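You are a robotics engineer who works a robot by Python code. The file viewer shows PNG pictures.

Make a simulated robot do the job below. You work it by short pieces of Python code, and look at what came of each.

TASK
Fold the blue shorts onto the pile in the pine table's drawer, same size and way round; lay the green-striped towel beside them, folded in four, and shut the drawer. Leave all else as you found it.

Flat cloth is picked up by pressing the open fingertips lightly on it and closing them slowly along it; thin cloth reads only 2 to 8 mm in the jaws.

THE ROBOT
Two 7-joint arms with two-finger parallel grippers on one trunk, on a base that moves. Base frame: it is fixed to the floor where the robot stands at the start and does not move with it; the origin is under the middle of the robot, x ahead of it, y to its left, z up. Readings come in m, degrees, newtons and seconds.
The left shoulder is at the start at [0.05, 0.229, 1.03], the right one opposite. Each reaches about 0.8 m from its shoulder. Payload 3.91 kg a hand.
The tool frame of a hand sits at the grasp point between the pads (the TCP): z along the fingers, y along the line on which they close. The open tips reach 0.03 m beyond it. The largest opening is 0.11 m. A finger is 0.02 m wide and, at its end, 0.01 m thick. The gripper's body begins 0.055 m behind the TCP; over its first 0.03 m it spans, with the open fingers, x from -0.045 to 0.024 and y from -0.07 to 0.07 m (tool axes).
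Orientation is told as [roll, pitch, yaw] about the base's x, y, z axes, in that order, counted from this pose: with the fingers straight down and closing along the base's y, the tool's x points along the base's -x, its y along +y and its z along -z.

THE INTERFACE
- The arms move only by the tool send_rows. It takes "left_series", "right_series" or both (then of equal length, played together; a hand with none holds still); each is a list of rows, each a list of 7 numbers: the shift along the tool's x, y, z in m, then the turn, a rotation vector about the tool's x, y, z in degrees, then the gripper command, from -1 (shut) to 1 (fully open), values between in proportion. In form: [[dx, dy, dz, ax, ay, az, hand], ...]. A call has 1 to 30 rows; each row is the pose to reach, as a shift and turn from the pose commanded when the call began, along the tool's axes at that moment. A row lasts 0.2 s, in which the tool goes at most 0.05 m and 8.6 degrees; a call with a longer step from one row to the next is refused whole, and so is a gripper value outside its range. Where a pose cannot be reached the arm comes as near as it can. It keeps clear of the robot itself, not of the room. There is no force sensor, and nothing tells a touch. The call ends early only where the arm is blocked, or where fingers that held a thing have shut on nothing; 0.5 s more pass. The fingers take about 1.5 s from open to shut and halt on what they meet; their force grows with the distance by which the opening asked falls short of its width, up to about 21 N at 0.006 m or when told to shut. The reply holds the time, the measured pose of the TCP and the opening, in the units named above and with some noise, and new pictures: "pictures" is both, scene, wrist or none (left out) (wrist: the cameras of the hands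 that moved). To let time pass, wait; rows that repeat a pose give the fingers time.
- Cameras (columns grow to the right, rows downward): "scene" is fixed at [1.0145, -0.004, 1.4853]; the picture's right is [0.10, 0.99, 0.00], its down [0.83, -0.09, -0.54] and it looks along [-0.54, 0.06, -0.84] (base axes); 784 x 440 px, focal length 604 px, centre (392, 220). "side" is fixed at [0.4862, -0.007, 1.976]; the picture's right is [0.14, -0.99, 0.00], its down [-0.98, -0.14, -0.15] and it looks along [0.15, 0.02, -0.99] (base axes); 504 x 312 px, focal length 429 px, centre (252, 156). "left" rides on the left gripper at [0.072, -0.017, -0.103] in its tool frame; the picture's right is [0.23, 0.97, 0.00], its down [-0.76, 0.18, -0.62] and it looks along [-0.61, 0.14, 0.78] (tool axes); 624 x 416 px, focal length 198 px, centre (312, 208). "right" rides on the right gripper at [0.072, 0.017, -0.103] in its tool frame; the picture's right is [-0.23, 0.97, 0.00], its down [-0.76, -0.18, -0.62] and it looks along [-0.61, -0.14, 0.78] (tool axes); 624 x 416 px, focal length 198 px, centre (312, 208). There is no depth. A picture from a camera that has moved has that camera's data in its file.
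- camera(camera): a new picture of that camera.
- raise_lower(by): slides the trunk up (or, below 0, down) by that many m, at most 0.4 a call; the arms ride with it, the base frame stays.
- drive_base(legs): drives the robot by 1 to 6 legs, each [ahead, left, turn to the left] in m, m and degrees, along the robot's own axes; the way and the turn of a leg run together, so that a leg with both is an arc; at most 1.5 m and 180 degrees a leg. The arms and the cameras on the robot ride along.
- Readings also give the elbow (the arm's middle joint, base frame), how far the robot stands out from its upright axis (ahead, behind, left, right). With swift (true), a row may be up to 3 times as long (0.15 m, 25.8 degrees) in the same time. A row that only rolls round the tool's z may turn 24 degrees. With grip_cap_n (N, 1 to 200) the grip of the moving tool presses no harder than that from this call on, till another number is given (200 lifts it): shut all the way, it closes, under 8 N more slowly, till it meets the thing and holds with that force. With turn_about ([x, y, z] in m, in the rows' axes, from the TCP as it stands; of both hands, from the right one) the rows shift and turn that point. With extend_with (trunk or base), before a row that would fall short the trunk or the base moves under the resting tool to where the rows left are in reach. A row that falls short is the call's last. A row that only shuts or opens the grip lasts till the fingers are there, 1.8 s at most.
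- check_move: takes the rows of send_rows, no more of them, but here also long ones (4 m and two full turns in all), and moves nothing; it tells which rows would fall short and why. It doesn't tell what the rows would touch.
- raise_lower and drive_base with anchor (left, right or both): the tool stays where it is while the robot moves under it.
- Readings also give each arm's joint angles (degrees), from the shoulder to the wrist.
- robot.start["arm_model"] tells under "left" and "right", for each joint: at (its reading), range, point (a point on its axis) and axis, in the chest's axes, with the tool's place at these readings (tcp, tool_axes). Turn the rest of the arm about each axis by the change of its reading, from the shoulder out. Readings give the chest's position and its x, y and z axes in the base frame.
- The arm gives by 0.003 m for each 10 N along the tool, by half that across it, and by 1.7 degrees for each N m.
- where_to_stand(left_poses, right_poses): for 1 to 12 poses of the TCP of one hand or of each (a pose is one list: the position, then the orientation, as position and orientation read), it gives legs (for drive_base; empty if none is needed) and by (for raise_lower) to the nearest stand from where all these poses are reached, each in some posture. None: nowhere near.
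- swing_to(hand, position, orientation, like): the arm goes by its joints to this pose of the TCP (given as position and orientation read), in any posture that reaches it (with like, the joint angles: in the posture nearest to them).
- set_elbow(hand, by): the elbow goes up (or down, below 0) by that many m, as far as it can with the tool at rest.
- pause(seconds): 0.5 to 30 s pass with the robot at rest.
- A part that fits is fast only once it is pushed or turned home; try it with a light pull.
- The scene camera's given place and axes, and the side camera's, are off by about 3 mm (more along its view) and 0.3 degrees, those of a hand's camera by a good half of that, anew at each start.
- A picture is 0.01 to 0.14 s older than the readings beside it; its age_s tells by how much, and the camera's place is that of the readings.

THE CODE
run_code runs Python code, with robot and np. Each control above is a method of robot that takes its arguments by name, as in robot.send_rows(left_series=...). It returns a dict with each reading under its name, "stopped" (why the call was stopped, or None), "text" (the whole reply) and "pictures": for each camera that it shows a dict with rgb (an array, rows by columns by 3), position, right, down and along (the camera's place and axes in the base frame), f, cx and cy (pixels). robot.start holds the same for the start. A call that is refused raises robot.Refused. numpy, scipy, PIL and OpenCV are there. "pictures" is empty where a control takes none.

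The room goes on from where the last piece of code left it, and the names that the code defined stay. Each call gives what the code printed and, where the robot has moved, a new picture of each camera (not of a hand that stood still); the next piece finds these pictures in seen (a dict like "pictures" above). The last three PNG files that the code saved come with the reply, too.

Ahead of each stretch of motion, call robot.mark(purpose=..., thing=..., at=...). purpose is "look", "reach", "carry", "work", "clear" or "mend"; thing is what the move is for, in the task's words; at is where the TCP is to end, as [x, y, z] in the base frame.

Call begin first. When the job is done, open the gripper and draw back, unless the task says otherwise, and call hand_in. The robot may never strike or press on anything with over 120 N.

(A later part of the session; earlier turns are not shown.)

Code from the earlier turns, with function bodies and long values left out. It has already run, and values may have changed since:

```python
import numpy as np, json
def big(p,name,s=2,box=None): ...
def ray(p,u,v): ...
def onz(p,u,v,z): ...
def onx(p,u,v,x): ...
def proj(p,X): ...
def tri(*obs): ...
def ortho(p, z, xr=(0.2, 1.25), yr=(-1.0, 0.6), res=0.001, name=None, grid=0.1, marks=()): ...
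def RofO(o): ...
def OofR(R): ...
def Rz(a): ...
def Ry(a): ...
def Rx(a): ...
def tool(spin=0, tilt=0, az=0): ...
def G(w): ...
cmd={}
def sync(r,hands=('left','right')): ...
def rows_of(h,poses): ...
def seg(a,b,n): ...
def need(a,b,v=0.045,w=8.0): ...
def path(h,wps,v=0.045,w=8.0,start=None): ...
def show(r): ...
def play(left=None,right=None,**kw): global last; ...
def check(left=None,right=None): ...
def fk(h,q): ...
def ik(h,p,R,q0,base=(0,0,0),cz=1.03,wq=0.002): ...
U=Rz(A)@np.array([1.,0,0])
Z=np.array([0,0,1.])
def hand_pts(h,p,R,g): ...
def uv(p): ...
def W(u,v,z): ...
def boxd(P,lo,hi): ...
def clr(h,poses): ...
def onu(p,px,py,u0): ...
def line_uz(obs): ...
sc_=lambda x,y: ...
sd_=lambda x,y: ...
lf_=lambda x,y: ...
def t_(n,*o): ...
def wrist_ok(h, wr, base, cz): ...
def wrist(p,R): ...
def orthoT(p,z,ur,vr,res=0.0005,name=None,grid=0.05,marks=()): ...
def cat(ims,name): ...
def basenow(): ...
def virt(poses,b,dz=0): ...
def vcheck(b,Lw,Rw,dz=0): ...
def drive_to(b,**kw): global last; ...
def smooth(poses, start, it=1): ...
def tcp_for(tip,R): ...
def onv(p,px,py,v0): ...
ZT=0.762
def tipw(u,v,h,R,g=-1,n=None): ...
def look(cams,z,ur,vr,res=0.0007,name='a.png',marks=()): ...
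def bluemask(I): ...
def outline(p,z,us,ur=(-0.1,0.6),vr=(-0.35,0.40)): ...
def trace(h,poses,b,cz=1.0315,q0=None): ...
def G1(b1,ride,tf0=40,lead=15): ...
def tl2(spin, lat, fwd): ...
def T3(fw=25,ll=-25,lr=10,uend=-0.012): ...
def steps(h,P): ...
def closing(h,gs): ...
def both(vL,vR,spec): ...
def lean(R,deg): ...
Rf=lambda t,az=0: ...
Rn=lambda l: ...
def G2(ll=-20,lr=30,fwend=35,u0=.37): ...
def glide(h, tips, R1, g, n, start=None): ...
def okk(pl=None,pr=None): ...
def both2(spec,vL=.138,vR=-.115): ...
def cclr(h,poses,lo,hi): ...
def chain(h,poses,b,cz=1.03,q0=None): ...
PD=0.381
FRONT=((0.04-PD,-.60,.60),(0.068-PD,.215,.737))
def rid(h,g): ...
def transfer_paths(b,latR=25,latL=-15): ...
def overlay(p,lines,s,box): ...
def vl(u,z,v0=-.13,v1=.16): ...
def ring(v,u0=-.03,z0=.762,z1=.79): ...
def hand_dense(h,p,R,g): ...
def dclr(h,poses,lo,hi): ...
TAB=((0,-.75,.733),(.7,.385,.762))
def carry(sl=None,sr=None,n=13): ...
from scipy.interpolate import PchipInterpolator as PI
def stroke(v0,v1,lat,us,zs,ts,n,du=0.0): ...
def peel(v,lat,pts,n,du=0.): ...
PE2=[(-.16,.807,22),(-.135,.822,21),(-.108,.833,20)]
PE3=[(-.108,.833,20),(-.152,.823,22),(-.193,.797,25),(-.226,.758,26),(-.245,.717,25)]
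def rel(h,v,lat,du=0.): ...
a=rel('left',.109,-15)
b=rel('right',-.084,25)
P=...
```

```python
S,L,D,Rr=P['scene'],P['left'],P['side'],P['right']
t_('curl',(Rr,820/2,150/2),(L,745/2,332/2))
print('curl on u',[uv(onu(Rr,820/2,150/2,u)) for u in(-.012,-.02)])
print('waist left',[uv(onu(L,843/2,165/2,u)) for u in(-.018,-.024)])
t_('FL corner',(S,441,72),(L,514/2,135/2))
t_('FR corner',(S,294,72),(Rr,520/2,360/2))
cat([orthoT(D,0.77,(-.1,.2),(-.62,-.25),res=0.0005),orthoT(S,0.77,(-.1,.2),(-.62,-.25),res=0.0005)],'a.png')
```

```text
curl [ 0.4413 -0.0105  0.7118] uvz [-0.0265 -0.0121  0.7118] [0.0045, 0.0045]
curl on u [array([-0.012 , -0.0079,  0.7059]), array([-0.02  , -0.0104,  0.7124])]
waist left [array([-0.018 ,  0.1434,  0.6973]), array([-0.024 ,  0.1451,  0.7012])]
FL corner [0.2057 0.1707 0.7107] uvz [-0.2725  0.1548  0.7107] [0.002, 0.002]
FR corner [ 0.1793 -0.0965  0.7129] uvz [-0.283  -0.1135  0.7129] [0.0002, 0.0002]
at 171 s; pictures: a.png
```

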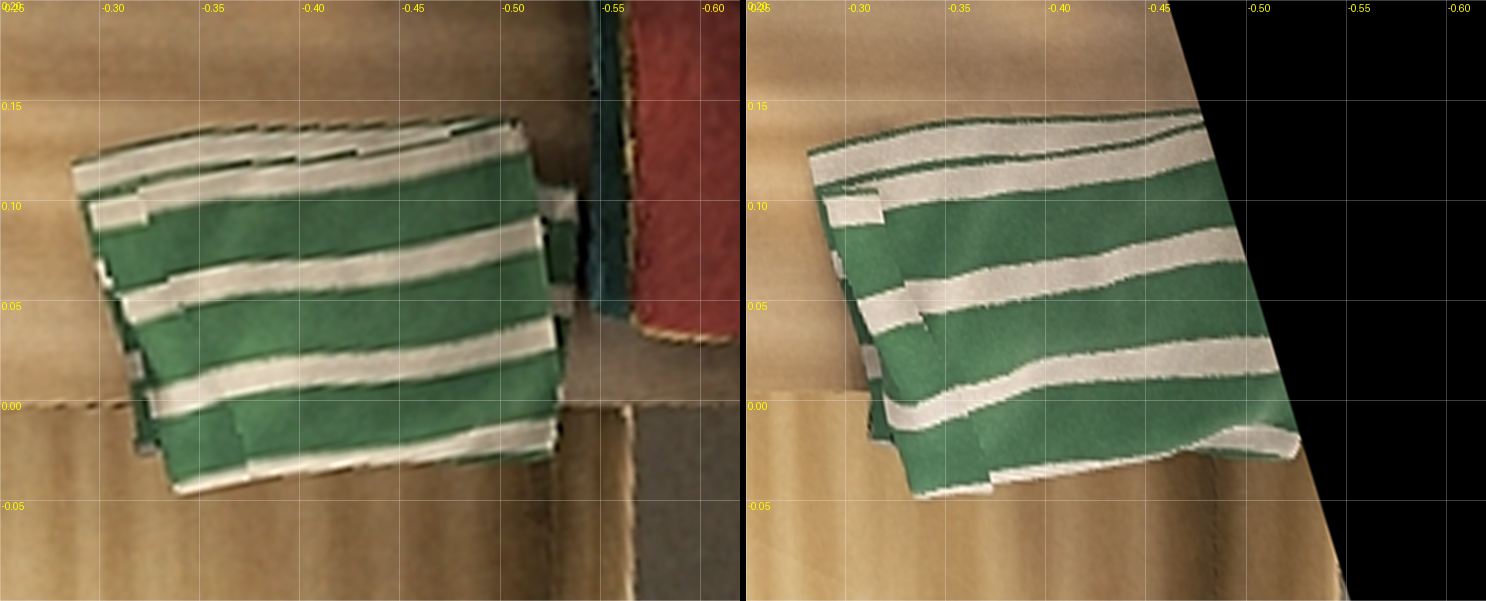

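```python
def carried(b):
    c=basenow();M=Rz(b[2])@Rz(c[2]).T
    return {h:[M@(cmd[h][0]-np.array([c[0],c[1],0]))+np.array([b[0],b[1],0]),M@cmd[h][1],cmd[h][2]] for h in cmd}
def towel_keys(v,lat,uf):
    f=lambda u,dv,z,t:tipw(u,v+dv,z-ZT,tl2(-90,lat,t),G(.04))
    return [f(-.16,0.02,.80,52),f(-.085,0,.776,62),f(0,0,.771,62),f(-.03,.02,.83,48),f(-.06,.055,.865,32),f(-.05,.06,.785,32),f(-.12,.06,.745,28),f(uf,.06,.675,18),f(uf-.015,.06,.78,18)]
for b in[(-0.25,-0.15,-12),(-0.25,-0.19,-12),(-0.27,-0.19,-18),(-0.25,-0.22,-8),(-0.27,-0.15,-20)]:
    s=carried(b);print(b,'L',uv(s['left'][0]),'R',uv(s['right'][0]))
    for h,v,lat in(('left',-.365,-30),('right',-.497,5)):
        o=chain(h,towel_keys(v,lat,-.2),b);
        print('  ',h,'maxerr',max(x[1] for x in o),'q4',[int(x[0][3]) for x in o],'q5',[int(x[0][4]) for x in o],'q6',[int(x[0][5]) for x in o],'elbow y min',min(x[3][1] for x in o))
```

```text
(-0.25, -0.15, -12) L [-0.2156 -0.0791  0.8439] R [-0.2511 -0.3413  0.8382]
   left maxerr 0.0 q4 [100, 80, 54, 68, 72, 67, 83, 89, 101] q5 [18, 5, 14, 46, 69, 65, 57, 55, 62] q6 [-59, -45, -28, -41, -55, -47, -49, -50, -62] elbow y min 0.01
   right maxerr 0.0 q4 [111, 93, 67, 75, 71, 67, 84, 92, 102] q5 [-152, -155, -150, -147, -142, -145, -144, -142, -136] q6 [69, 47, 39, 66, 89, 78, 84, 89, 105] elbow y min -0.57
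(-0.25, -0.19, -12) L [-0.2132 -0.119   0.8439] R [-0.2487 -0.3812  0.8382]
   left maxerr 0.0 q4 [106, 87, 63, 75, 79, 74, 88, 95, 106] q5 [18, 5, 14, 46, 70, 67, 58, 56, 64] q6 [-59, -45, -29, -41, -55, -46, -49, -49, -60] elbow y min 0.01
   right maxerr 0.0 q4 [113, 95, 70, 77, 73, 68, 85, 93, 103] q5 [-157, -162, -157, -150, -145, -147, -147, -145, -139] q6 [72, 49, 41, 68, 90, 80, 86, 90, 106] elbow y min -0.6
(-0.27, -0.19, -18) L [-0.2241 -0.1723  0.8439] R [-0.2868 -0.4294  0.8382]
   left maxerr 0.0 q4 [108, 89, 66, 78, 81, 76, 90, 97, 108] q5 [18, 5, 13, 46, 71, 68, 59, 57, 64] q6 [-58, -45, -29, -41, -54, -46, -47, -47, -59] elbow y min 0.01
   right maxerr 0.0 q4 [102, 83, 52, 61, 55, 49, 71, 81, 91] q5 [-157, -160, -153, -149, -144, -146, -147, -145, -140] q6 [69, 46, 34, 61, 82, 72, 81, 87, 102] elbow y min -0.58
(-0.25, -0.22, -8) L [-0.2206 -0.1149  0.8439] R [-0.2377 -0.3789  0.8382]
   left maxerr 0.0 q4 [106, 87, 62, 75, 77, 72, 87, 94, 106] q5 [20, 6, 16, 50, 73, 70, 62, 60, 66] q6 [-56, -42, -26, -39, -54, -46, -47, -48, -59] elbow y min 0.0
   right maxerr 0.002 q4 [117, 100, 76, 83, 78, 74, 90, 97, 107] q5 [-161, -162, -161, -147, -137, -141, -141, -139, -130] q6 [75, 49, 41, 67, 88, 78, 83, 86, 101] elbow y min -0.65
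(-0.27, -0.15, -20) L [-0.2246 -0.1499  0.8439] R [-0.2963 -0.4046  0.8382]
   left maxerr 0.0 q4 [104, 84, 60, 74, 77, 73, 87, 94, 105] q5 [18, 4, 12, 45, 69, 65, 57, 55, 62] q6 [-60, -47, -30, -42, -55, -46, -49, -49, -61] elbow y min 0.01
   right maxerr 0.0 q4 [98, 78, 44, 55, 49, 42, 67, 77, 88] q5 [-152, -153, -143, -144, -141, -143, -144, -142, -137] q6 [66, 43, 31, 59, 79, 69, 78, 85, 100] elbow y min -0.55
at 171 s; pictures: none, as the robot has not moved
```

```python
RW=((-PD+.05,-.595,.64),(.1,-.575,.729))
b3=(-0.25,-0.16,-12)
s=carried(b3)
for latR in(5,10):
    Lw=path('left',[k+(n,) for k,n in zip(towel_keys(-.365,-30,-.2),(5,3,2,2,2,2,2,3,3))],start=s['left'])
    Rw=path('right',[k+(n,) for k,n in zip(towel_keys(-.497,latR,-.205),(5,3,2,2,2,2,2,3,3))],start=s['right'])
    print(dclr('left',Lw,*FRONT),dclr('right',Rw,*FRONT),dclr('right',Rw,*RW).min())
    print('hand gap',min(np.linalg.norm(hand_dense('left',*a[:3])[:,None]-hand_dense('right',*b[:3])[None],axis=-1).min() for a,b in zip(Lw,Rw)))
    vcheck(b3,Lw,Rw)
```

```text
[0.101 0.09  0.081 0.074 0.07  0.073 0.072 0.074 0.11  0.149 0.159 0.185 0.202 0.212 0.191 0.175 0.137 0.1   0.071 0.042 0.015 0.021 0.049 0.072] [0.081 0.083 0.075 0.07  0.07  0.073 0.072 0.071 0.104 0.143 0.156 0.185 0.202 0.216 0.193 0.175 0.138 0.1   0.069 0.039 0.011 0.03  0.058 0.071] 0.049
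hand gap 0.05905821609850307
(-0.25, -0.16, -12) every row is in reach
[0.101 0.09  0.081 0.074 0.07  0.073 0.072 0.074 0.11  0.149 0.159 0.185 0.202 0.212 0.191 0.175 0.137 0.1   0.071 0.042 0.015 0.021 0.049 0.072] [0.081 0.083 0.074 0.07  0.07  0.073 0.072 0.071 0.104 0.142 0.156 0.185 0.202 0.216 0.192 0.174 0.137 0.1   0.069 0.039 0.011 0.028 0.058 0.07 ] 0.04
hand gap 0.07168337926719574
(-0.25, -0.16, -12) every row is in reach
at 171 s; pictures: scene, side
```

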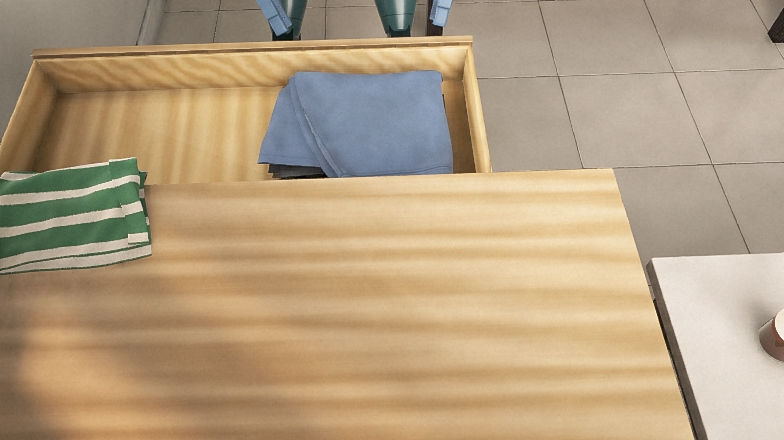

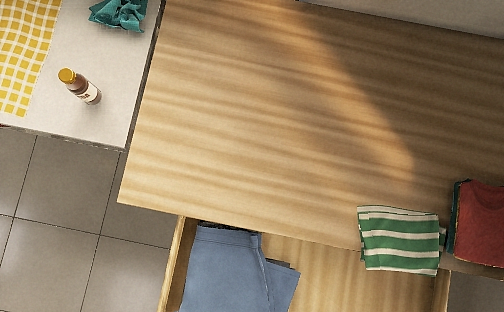

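```python
Lt=tl2(-90,-30,62);Rt=tl2(-90,7,62)
robot.mark(purpose='reach',thing='green-striped towel',at=[float(x) for x in tipw(-.09,-.355,.012,Lt)[0]])
r=drive_to(b3)
pl=glide('left',[(-.165,-.25,.04),(-.09,-.355,.012)],Lt,G(.055),9)
pr=glide('right',[(-.165,-.44,.035),(-.08,-.497,.012)],Rt,G(.055),9)
print(dclr('left',pl,*FRONT),dclr('right',pr,*FRONT),dclr('right',pr,*RW),dclr('left',pl,(-.29,-.17,.6),(0,.16,.715)))
if not r['stopped'] and okk(pl,pr):
    r=play(left=pl,right=pr)
    P={c:robot.camera(camera=c)['pictures'][c] for c in ['scene','side','left','right']}
    ln=[(vl(0,.762,-.55,-.3),(255,0,0),'edge'),(vl(0,.733,-.55,-.3),(255,128,0),'under')]
    a=overlay(P['left'],ln+[(ring(-.335,-.045),(255,0,255),'.335'),(ring(-.365,-.042),(0,255,255),'.365')],4,(250,20,430,260))
    b=overlay(P['right'],ln+[(ring(-.497,-.03),(0,255,255),'-.497'),(ring(-.525,-.028),(255,0,255),'-.525')],4,(250,20,430,260))
    cat([a,b],'a.png')
```

```text
t 173.4 stopped None base [-0.2542, -0.1638, -12.0] chest [-0.2545, -0.1634, 1.0298]
  left [0.2474, -0.0776, 0.8447] [31.0, -12.8, -109.3] w 0.0445 err [0. 0. 0.] q [81.3, 60.4, -85.2, 121.7, 64.9, -62.6, -27.8] el [0.0601, 0.27, 1.0061]
  right [0.1979, -0.3372, 0.8383] [32.2, 21.3, -88.9] w 0.0445 err [0. 0. 0.] q [34.1, 18.8, -28.5, 117.0, -140.2, 95.1, -49.6] el [-0.0941, -0.5238, 0.794]
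[0.102 0.095 0.087 0.082 0.08  0.079 0.077 0.072 0.069] [0.081 0.083 0.076 0.073 0.076 0.078 0.077 0.075 0.073] [0.179 0.157 0.138 0.12  0.102 0.086 0.071 0.058 0.047] [0.081 0.074 0.077 0.091 0.092 0.089 0.078 0.072 0.07 ]
left steps (np.float64(0.044), np.float64(3.7)) clear 0.079
right steps (np.float64(0.034), np.float64(3.8)) clear 0.074
every row is in reach
t 176.4 stopped None base [-0.2542, -0.1641, -12.0] chest [-0.2543, -0.1638, 1.0302]
  left [0.3355, -0.3325, 0.7856] [65.2, -13.7, -120.2] w 0.0536 err [-0.0001  0.0002 -0.0006] q [65.2, 16.4, -86.8, 83.7, 4.5, -45.2, -0.7] el [0.1259, 0.06, 0.904]
  right [0.3332, -0.4936, 0.7877] [62.2, 3.2, -87.3] w 0.0536 err [ 0.0005 -0.0001 -0.0003] q [31.2, 25.9, -25.4, 90.3, -153.4, 46.6, -76.2] el [-0.12, -0.5571, 0.7978]
at 176 s; pictures: scene, right, left, side, x.png, a.png
```

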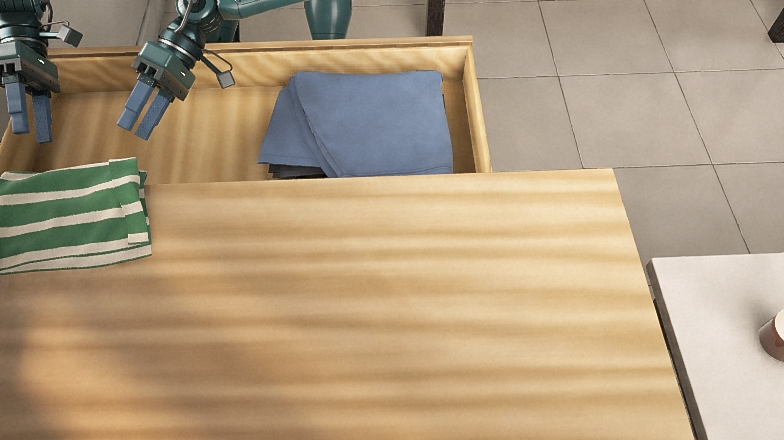

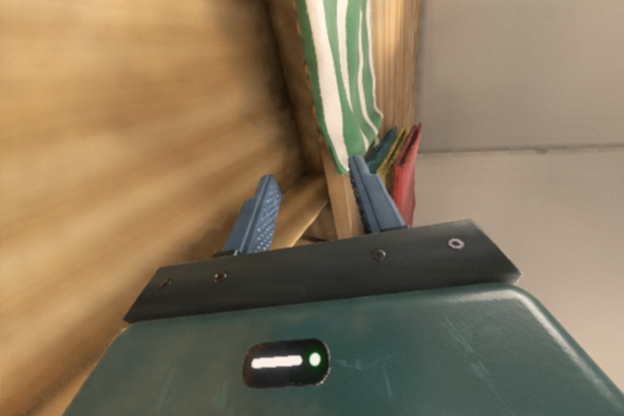

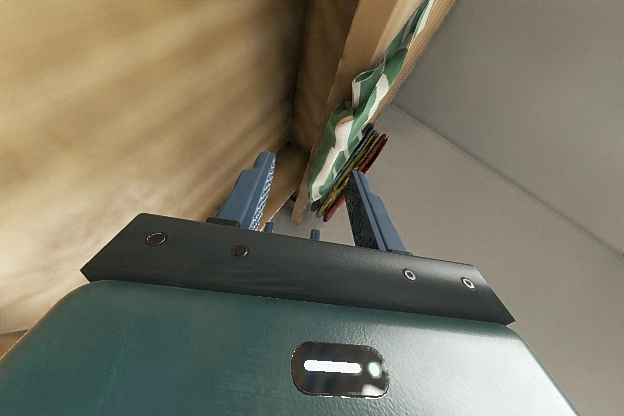

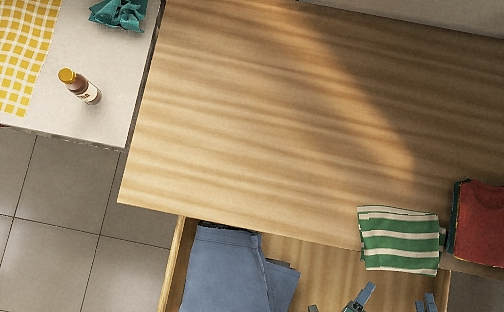

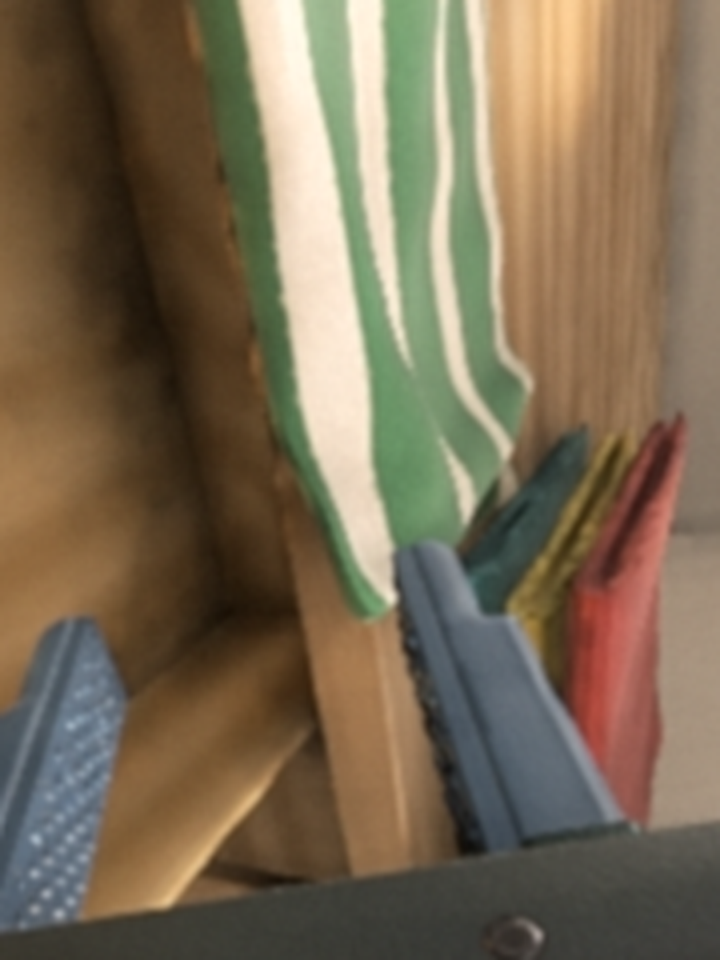

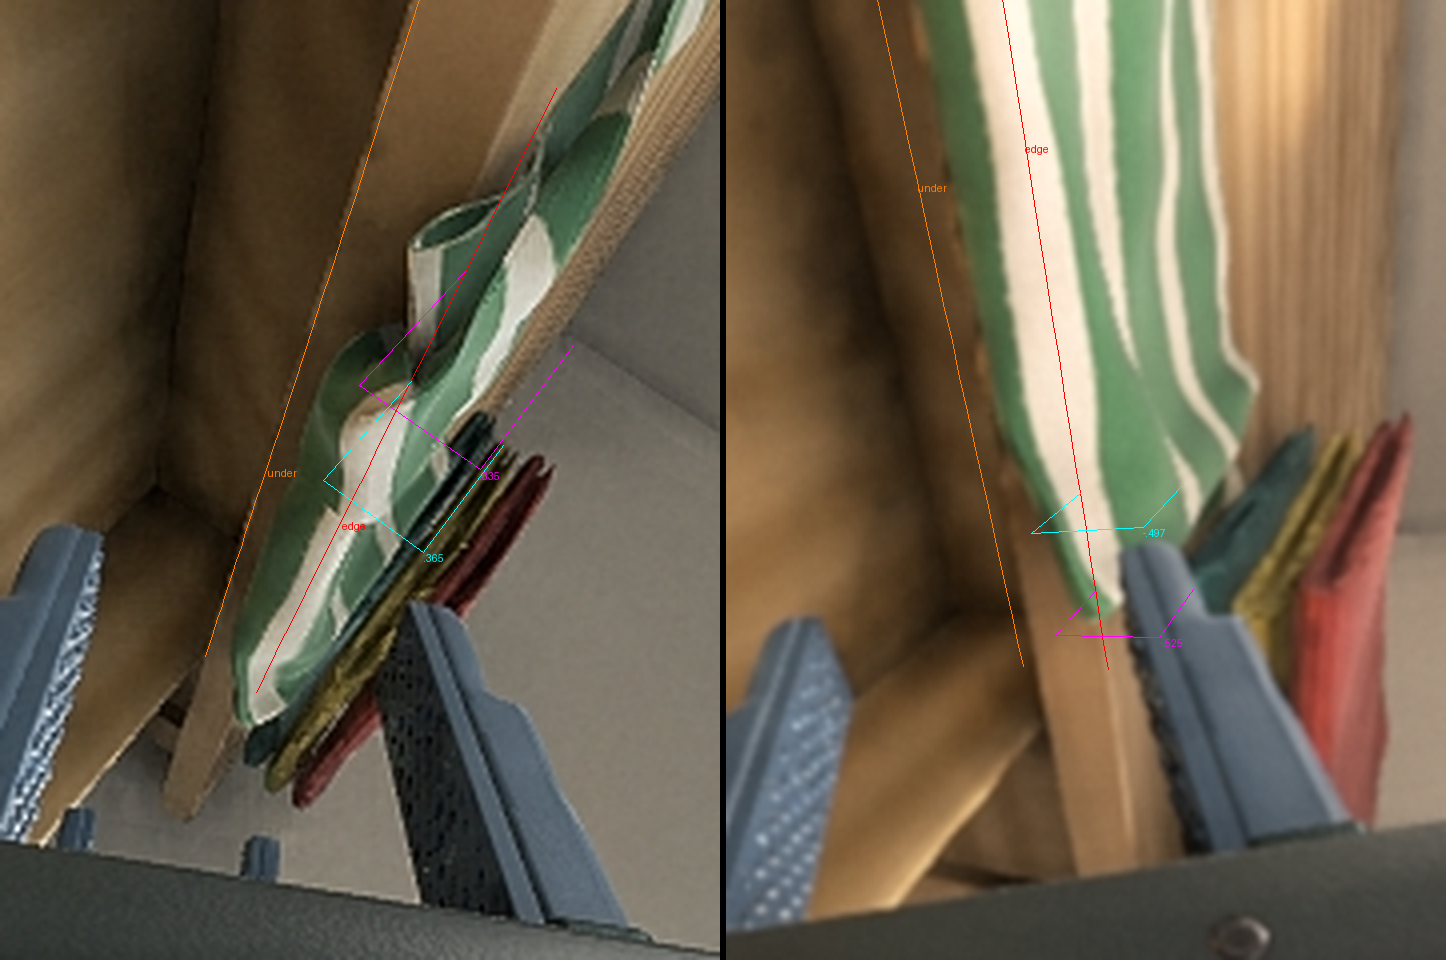

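```python
pl=path('left',[tipw(-.05,-.361,.004,Lt,G(.064),2),tipw(-.014,-.366,.006,Lt,G(.062),1),tipw(-.001,-.367,.009,Lt,G(.058),1),tipw(-.001,-.367,.009,Lt,-1,1)])
pr=path('right',[tipw(-.045,-.497,.009,Rt,G(.058),2),tipw(-.011,-.496,.010,Rt,G(.058),1),tipw(0.001,-.496,.010,Rt,G(.056),1),tipw(0.001,-.496,.010,Rt,-1,1)])
for h,p in(('left',pl),('right',pr)):
    print(dclr(h,p[:-1]+[(p[-1][0],p[-1][1],G(w)) for w in(.04,.03,.02,.01,.004)],*TAB))
print(dclr('right',pr,*RW))
if okk(pl,pr):
    robot.mark(purpose='reach',thing='green-striped towel',at=[float(x) for x in pl[-1][0]])
    r=play(left=pl,right=pr)
    P={c:robot.camera(camera=c)['pictures'][c] for c in ['scene','side','left','right']}
    cat([big(P['left'],'x.png',4,(250,20,430,260)),big(P['right'],'x.png',4,(250,20,430,260))],'a.png')
    cat([orthoT(P['side'],0.77,(-.1,.2),(-.62,-.25),res=0.0005),orthoT(P['scene'],0.77,(-.1,.2),(-.62,-.25),res=0.0005)],'b.png')
```

```text
[0.062 0.047 0.029 0.015 0.011 0.008 0.006 0.004 0.002]
[0.062 0.05  0.028 0.016 0.012 0.01  0.007 0.005 0.004]
[0.046 0.045 0.047 0.047 0.047]
left steps (np.float64(0.036), np.float64(0.0)) clear 0.001
right steps (np.float64(0.034), np.float64(0.0)) clear 0.003
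every row is in reach
t 178.9 stopped None base [-0.2542, -0.1641, -12.0] chest [-0.2545, -0.1638, 1.03]
  left [0.4234, -0.35, 0.7841] [65.4, -13.8, -120.4] w 0.0053 err [-0.0003 -0.      0.0009] q [69.9, 6.4, -87.7, 55.5, 14.3, -27.5, -8.0] el [0.1298, 0.004, 0.9239]
  right [0.4135, -0.4974, 0.7869] [62.2, 3.3, -87.0] w 0.0032 err [-0.0001 -0.0001  0.0009] q [45.3, 18.0, -29.1, 65.7, -148.1, 39.0, -84.9] el [-0.051, -0.529, 0.8331]
at 179 s; pictures: scene, right, left, side, x.png, a.png, b.png
```

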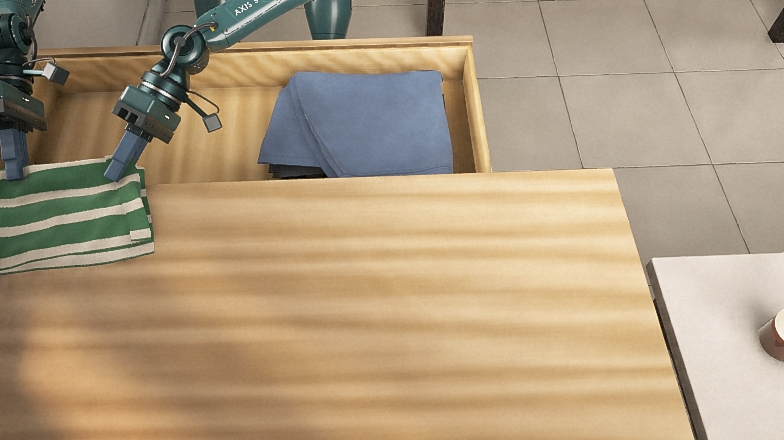

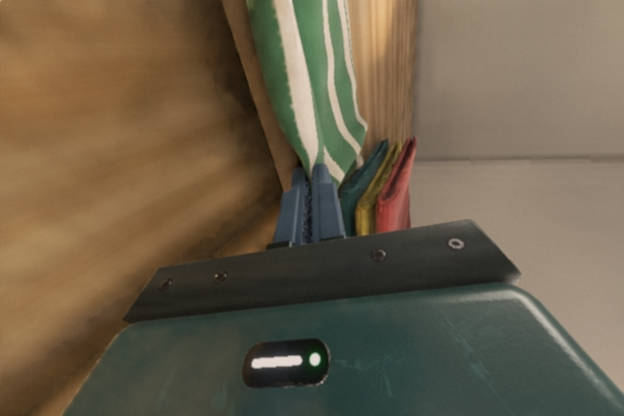

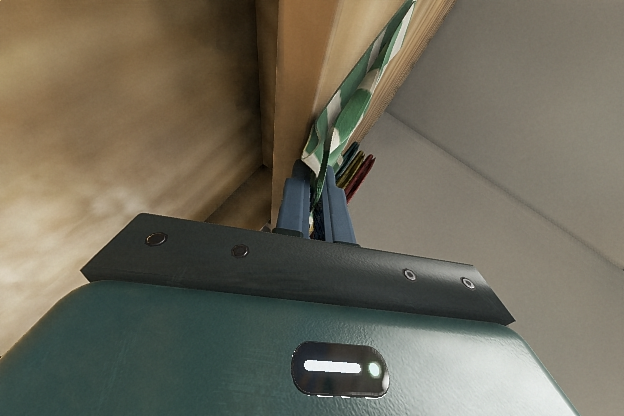

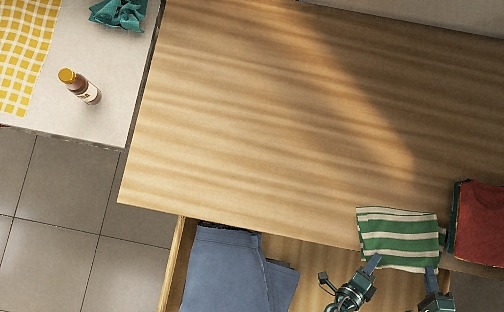

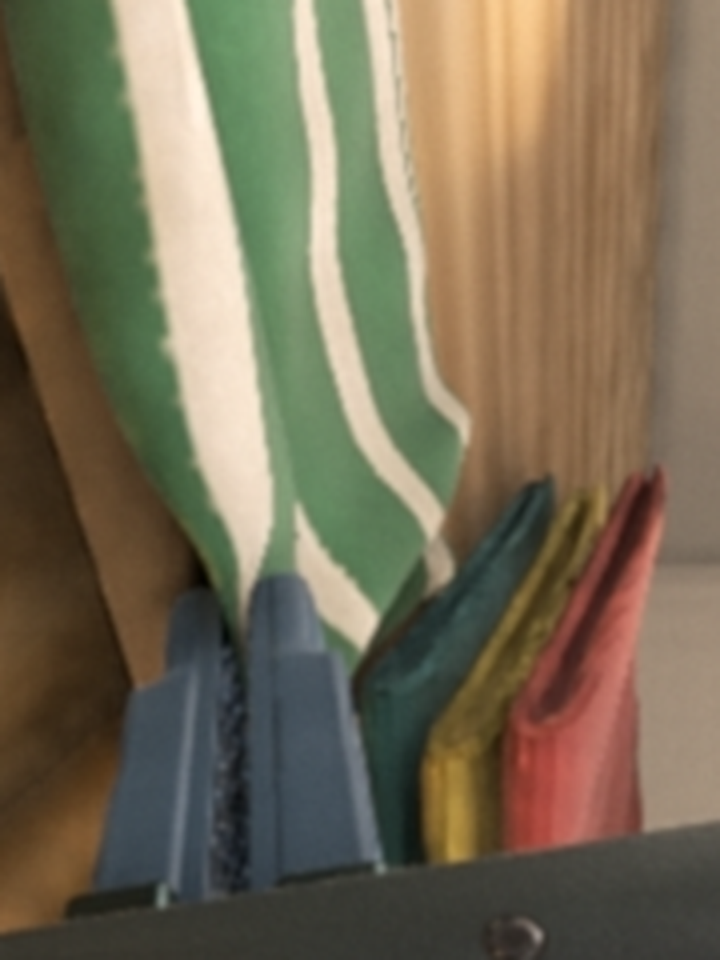

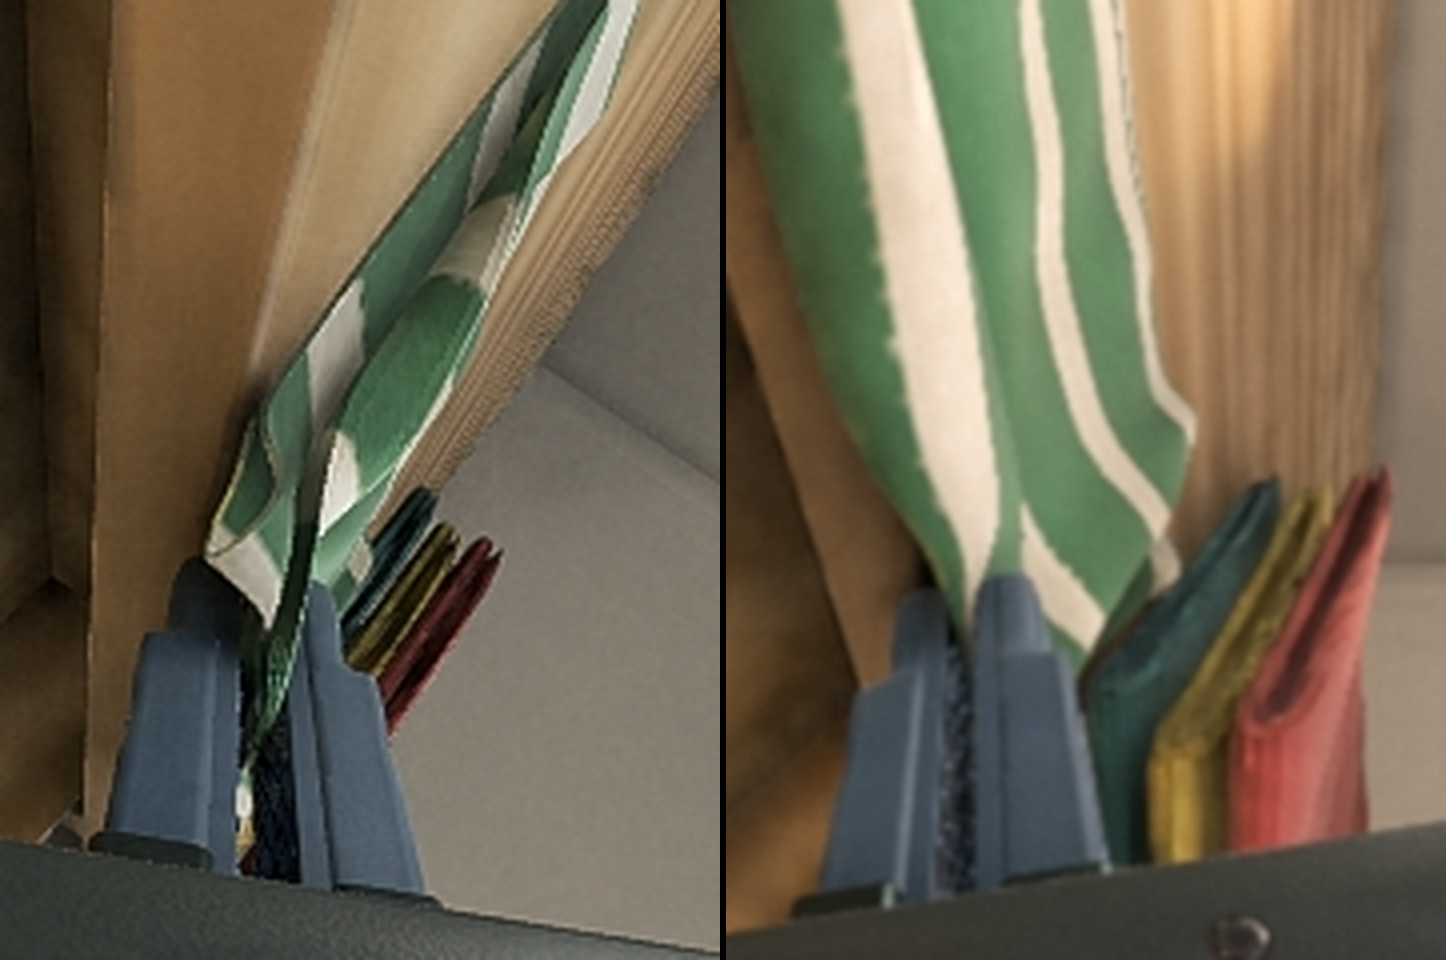

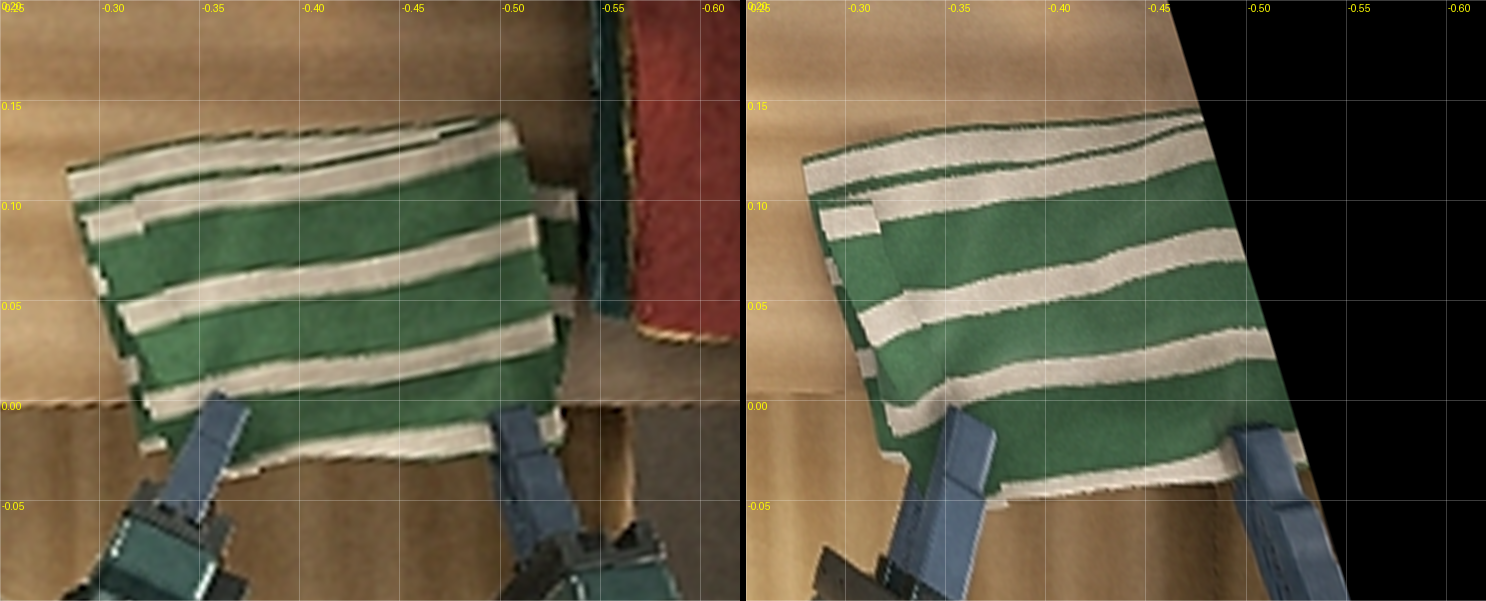

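```python
def curve(lat,pts,n,dv=0.,du=0.,ease=.4):
    P=np.array(pts);d=np.r_[0,np.cumsum(np.linalg.norm(np.diff(P[:,:3],axis=0),axis=1))];f=PI(d/d[-1],P)
    s=np.arange(1,n+1)/n; s=(1-ease)*s+ease*(0.5-0.5*np.cos(np.pi*s))
    return [tipw(f(k)[0]+du*k,f(k)[1]+dv,f(k)[2]-ZT,tl2(-90,lat,f(k)[3])) for k in s]
UP=[(0,0,.7715,62),(-.018,.012,.81,54),(-.038,.035,.852,44),(-.062,.058,.885,36)]
a=curve(-30,UP,8,-.367,du=.004);b=curve(7,UP,8,-.496,du=-.004)
if okk(a,b):
    robot.mark(purpose='carry',thing='green-striped towel',at=[float(x) for x in a[-1][0]])
    r=play(left=a,right=b)
    P={c:robot.camera(camera=c)['pictures'][c] for c in ['scene','side','left','right']}
    cat([big(P['left'],'x.png',3,(180,0,440,260)),big(P['right'],'x.png',3,(180,0,440,260))],'a.png')
    cat([big(P['scene'],'x.png',3,(0,20,260,260)),big(P['side'],'x.png',4,(290,190,470,312))],'b.png')
```

```text
left steps (np.float64(0.022), np.float64(4.2)) clear 0.009
right steps (np.float64(0.023), np.float64(4.2)) clear 0.013
every row is in reach
t 180.9 stopped None base [-0.2542, -0.1641, -12.0] chest [-0.2539, -0.164, 1.0308]
  left [0.3773, -0.2883, 0.9056] [40.1, -23.9, -112.4] w 0.0053 err [-0.0006  0.0008 -0.0004] q [90.4, 21.3, -89.1, 76.4, 72.1, -48.5, -29.8] el [0.151, 0.081, 1.033]
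  right [0.3592, -0.436, 0.9093] [36.3, 5.5, -89.1] w 0.0032 err [ 0.0002 -0.0001  0.0002] q [61.9, 15.1, -31.1, 76.7, -143.5, 88.5, -71.8] el [0.002, -0.524, 0.904]
at 183 s; pictures: scene, right, left, side, a.png, x.png, b.png
```

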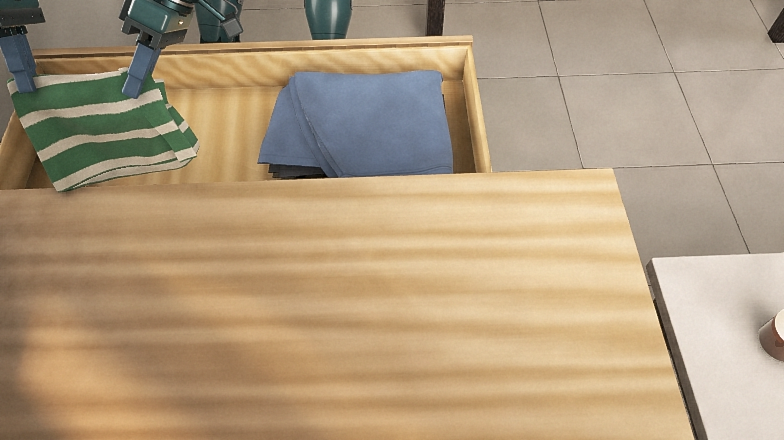

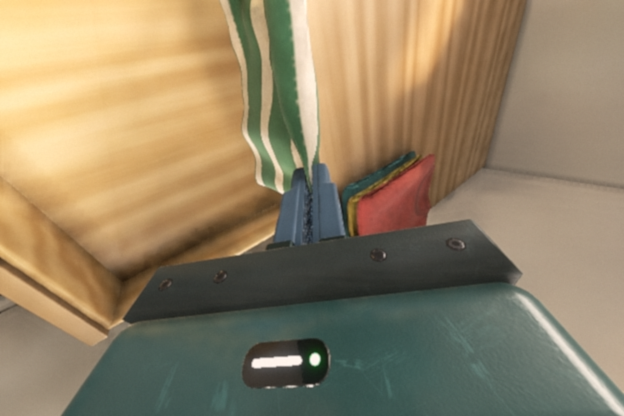

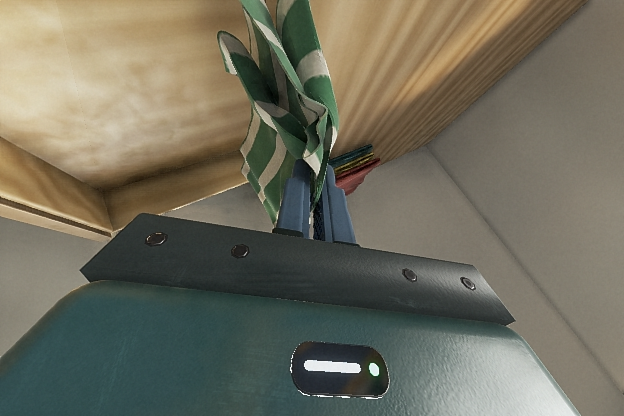

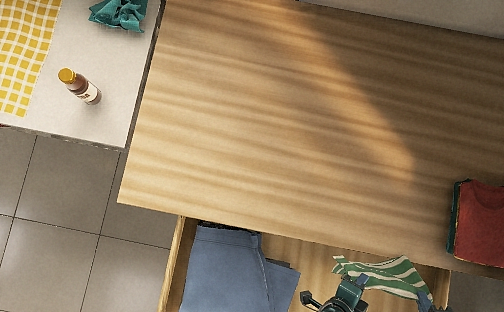

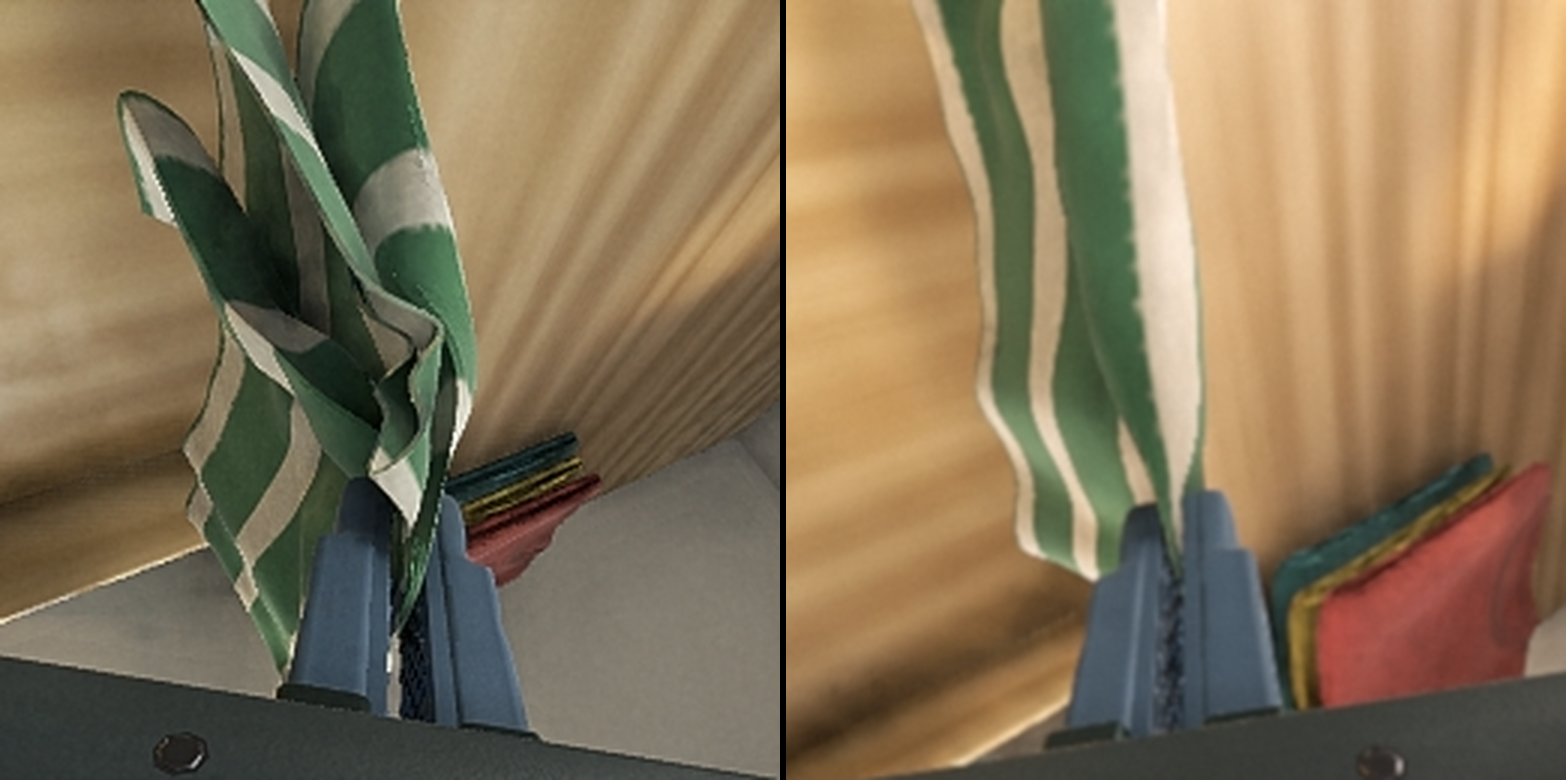

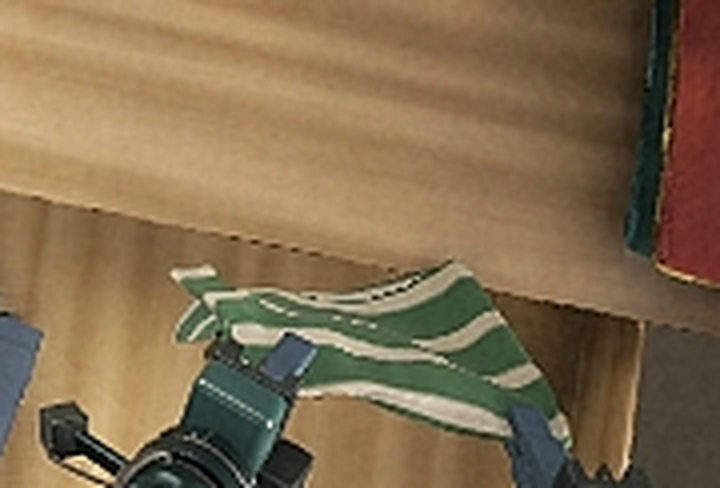

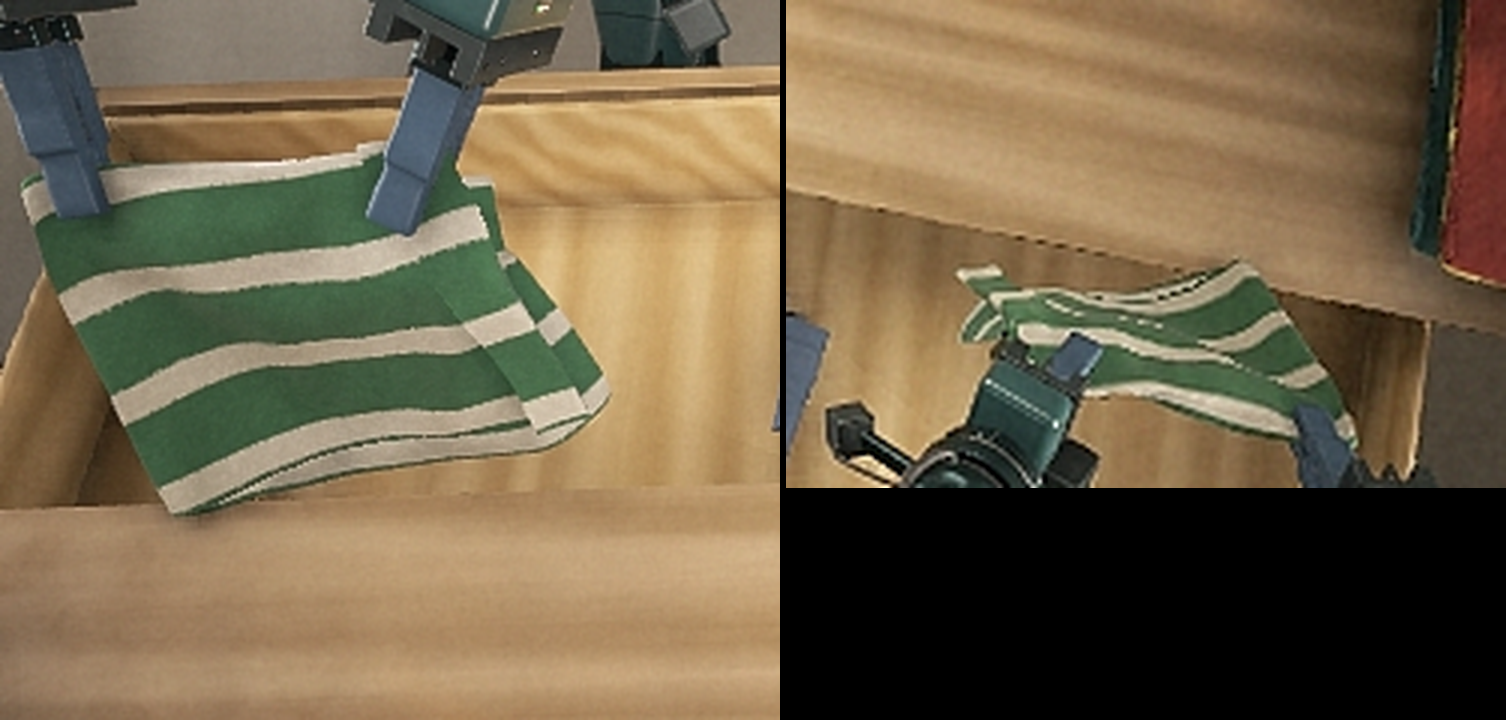

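```python
DN=[(-.062,.058,.885,36),(-.08,.06,.872,38),(-.077,.06,.835,42),(-.058,.06,.795,44),(-.068,.06,.777,43),(-.11,.06,.745,38),(-.16,.06,.705,27),(-.201,.06,.67,18)]
def rows_at(lat,pts,dv,du0,du1):
    n=len(pts);return [tipw(u+du0+(du1-du0)*(i+1)/n,v+dv,z-ZT,tl2(-90,lat,t)) for i,(u,v,z,t) in enumerate(pts)]
K=[(-.074,.059,.881,37),(-.081,.06,.862,39),(-.077,.06,.836,41),(-.066,.06,.811,43),(-.058,.06,.792,44),(-.068,.06,.777,43),(-.089,.06,.761,41),(-.113,.06,.743,37),(-.138,.06,.723,32),(-.162,.06,.703,26),(-.182,.06,.686,21),(-.195,.06,.675,19),(-.201,.06,.670,18)]
a=rows_at(-30,K,-.367,.004,.006);b=rows_at(7,K,-.496,-.004,-.005)
print(dclr('left',a,*FRONT),dclr('right',b,*FRONT),dclr('right',b,*RW).min(),dclr('left',a,(-.29,-.17,.6),(0,.16,.715)).min())
if okk(a,b) and min(dclr('left',a,*FRONT).min(),dclr('right',b,*FRONT).min())>=0.008:
    robot.mark(purpose='carry',thing='green-striped towel',at=[float(x) for x in a[-1][0]])
    r=play(left=a,right=b)
    P={c:robot.camera(camera=c)['pictures'][c] for c in ['scene','side','left','right']}
    cat([big(P['left'],'x.png',2.5,(200,0,520,260)),big(P['right'],'x.png',2.5,(200,0,520,260))],'a.png')
    cat([big(P['scene'],'x.png',3,(0,20,280,260)),big(P['side'],'x.png',4,(290,190,470,312))],'b.png')
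```

```text
[0.21  0.189 0.172 0.16  0.151 0.136 0.115 0.094 0.072 0.052 0.036 0.024 0.018] [0.208 0.185 0.166 0.154 0.144 0.129 0.107 0.086 0.063 0.043 0.026 0.014 0.008] 0.084 0.001
left steps (np.float64(0.03), np.float64(6.0)) clear 0.052
right steps (np.float64(0.029), np.float64(6.0)) clear 0.064
every row is in reach
t 186.3 stopped None base [-0.2542, -0.1641, -12.0] chest [-0.2543, -0.164, 1.0299]
  left [0.248, -0.2794, 0.6948] [20.7, -28.4, -103.5] w 0.0053 err [-0.0005  0.      0.0001] q [71.3, 24.1, -97.4, 88.7, 60.2, -42.0, -11.4] el [0.133, 0.0992, 0.934]
  right [0.2272, -0.4259, 0.6979] [18.0, 6.4, -91.3] w 0.0032 err [-0.0004  0.0002 -0.0004] q [33.6, 23.0, -33.8, 92.8, -143.9, 89.3, -65.8] el [-0.105, -0.5429, 0.7978]
at 186 s; pictures: scene, right, left, side, a.png, x.png, b.png
```

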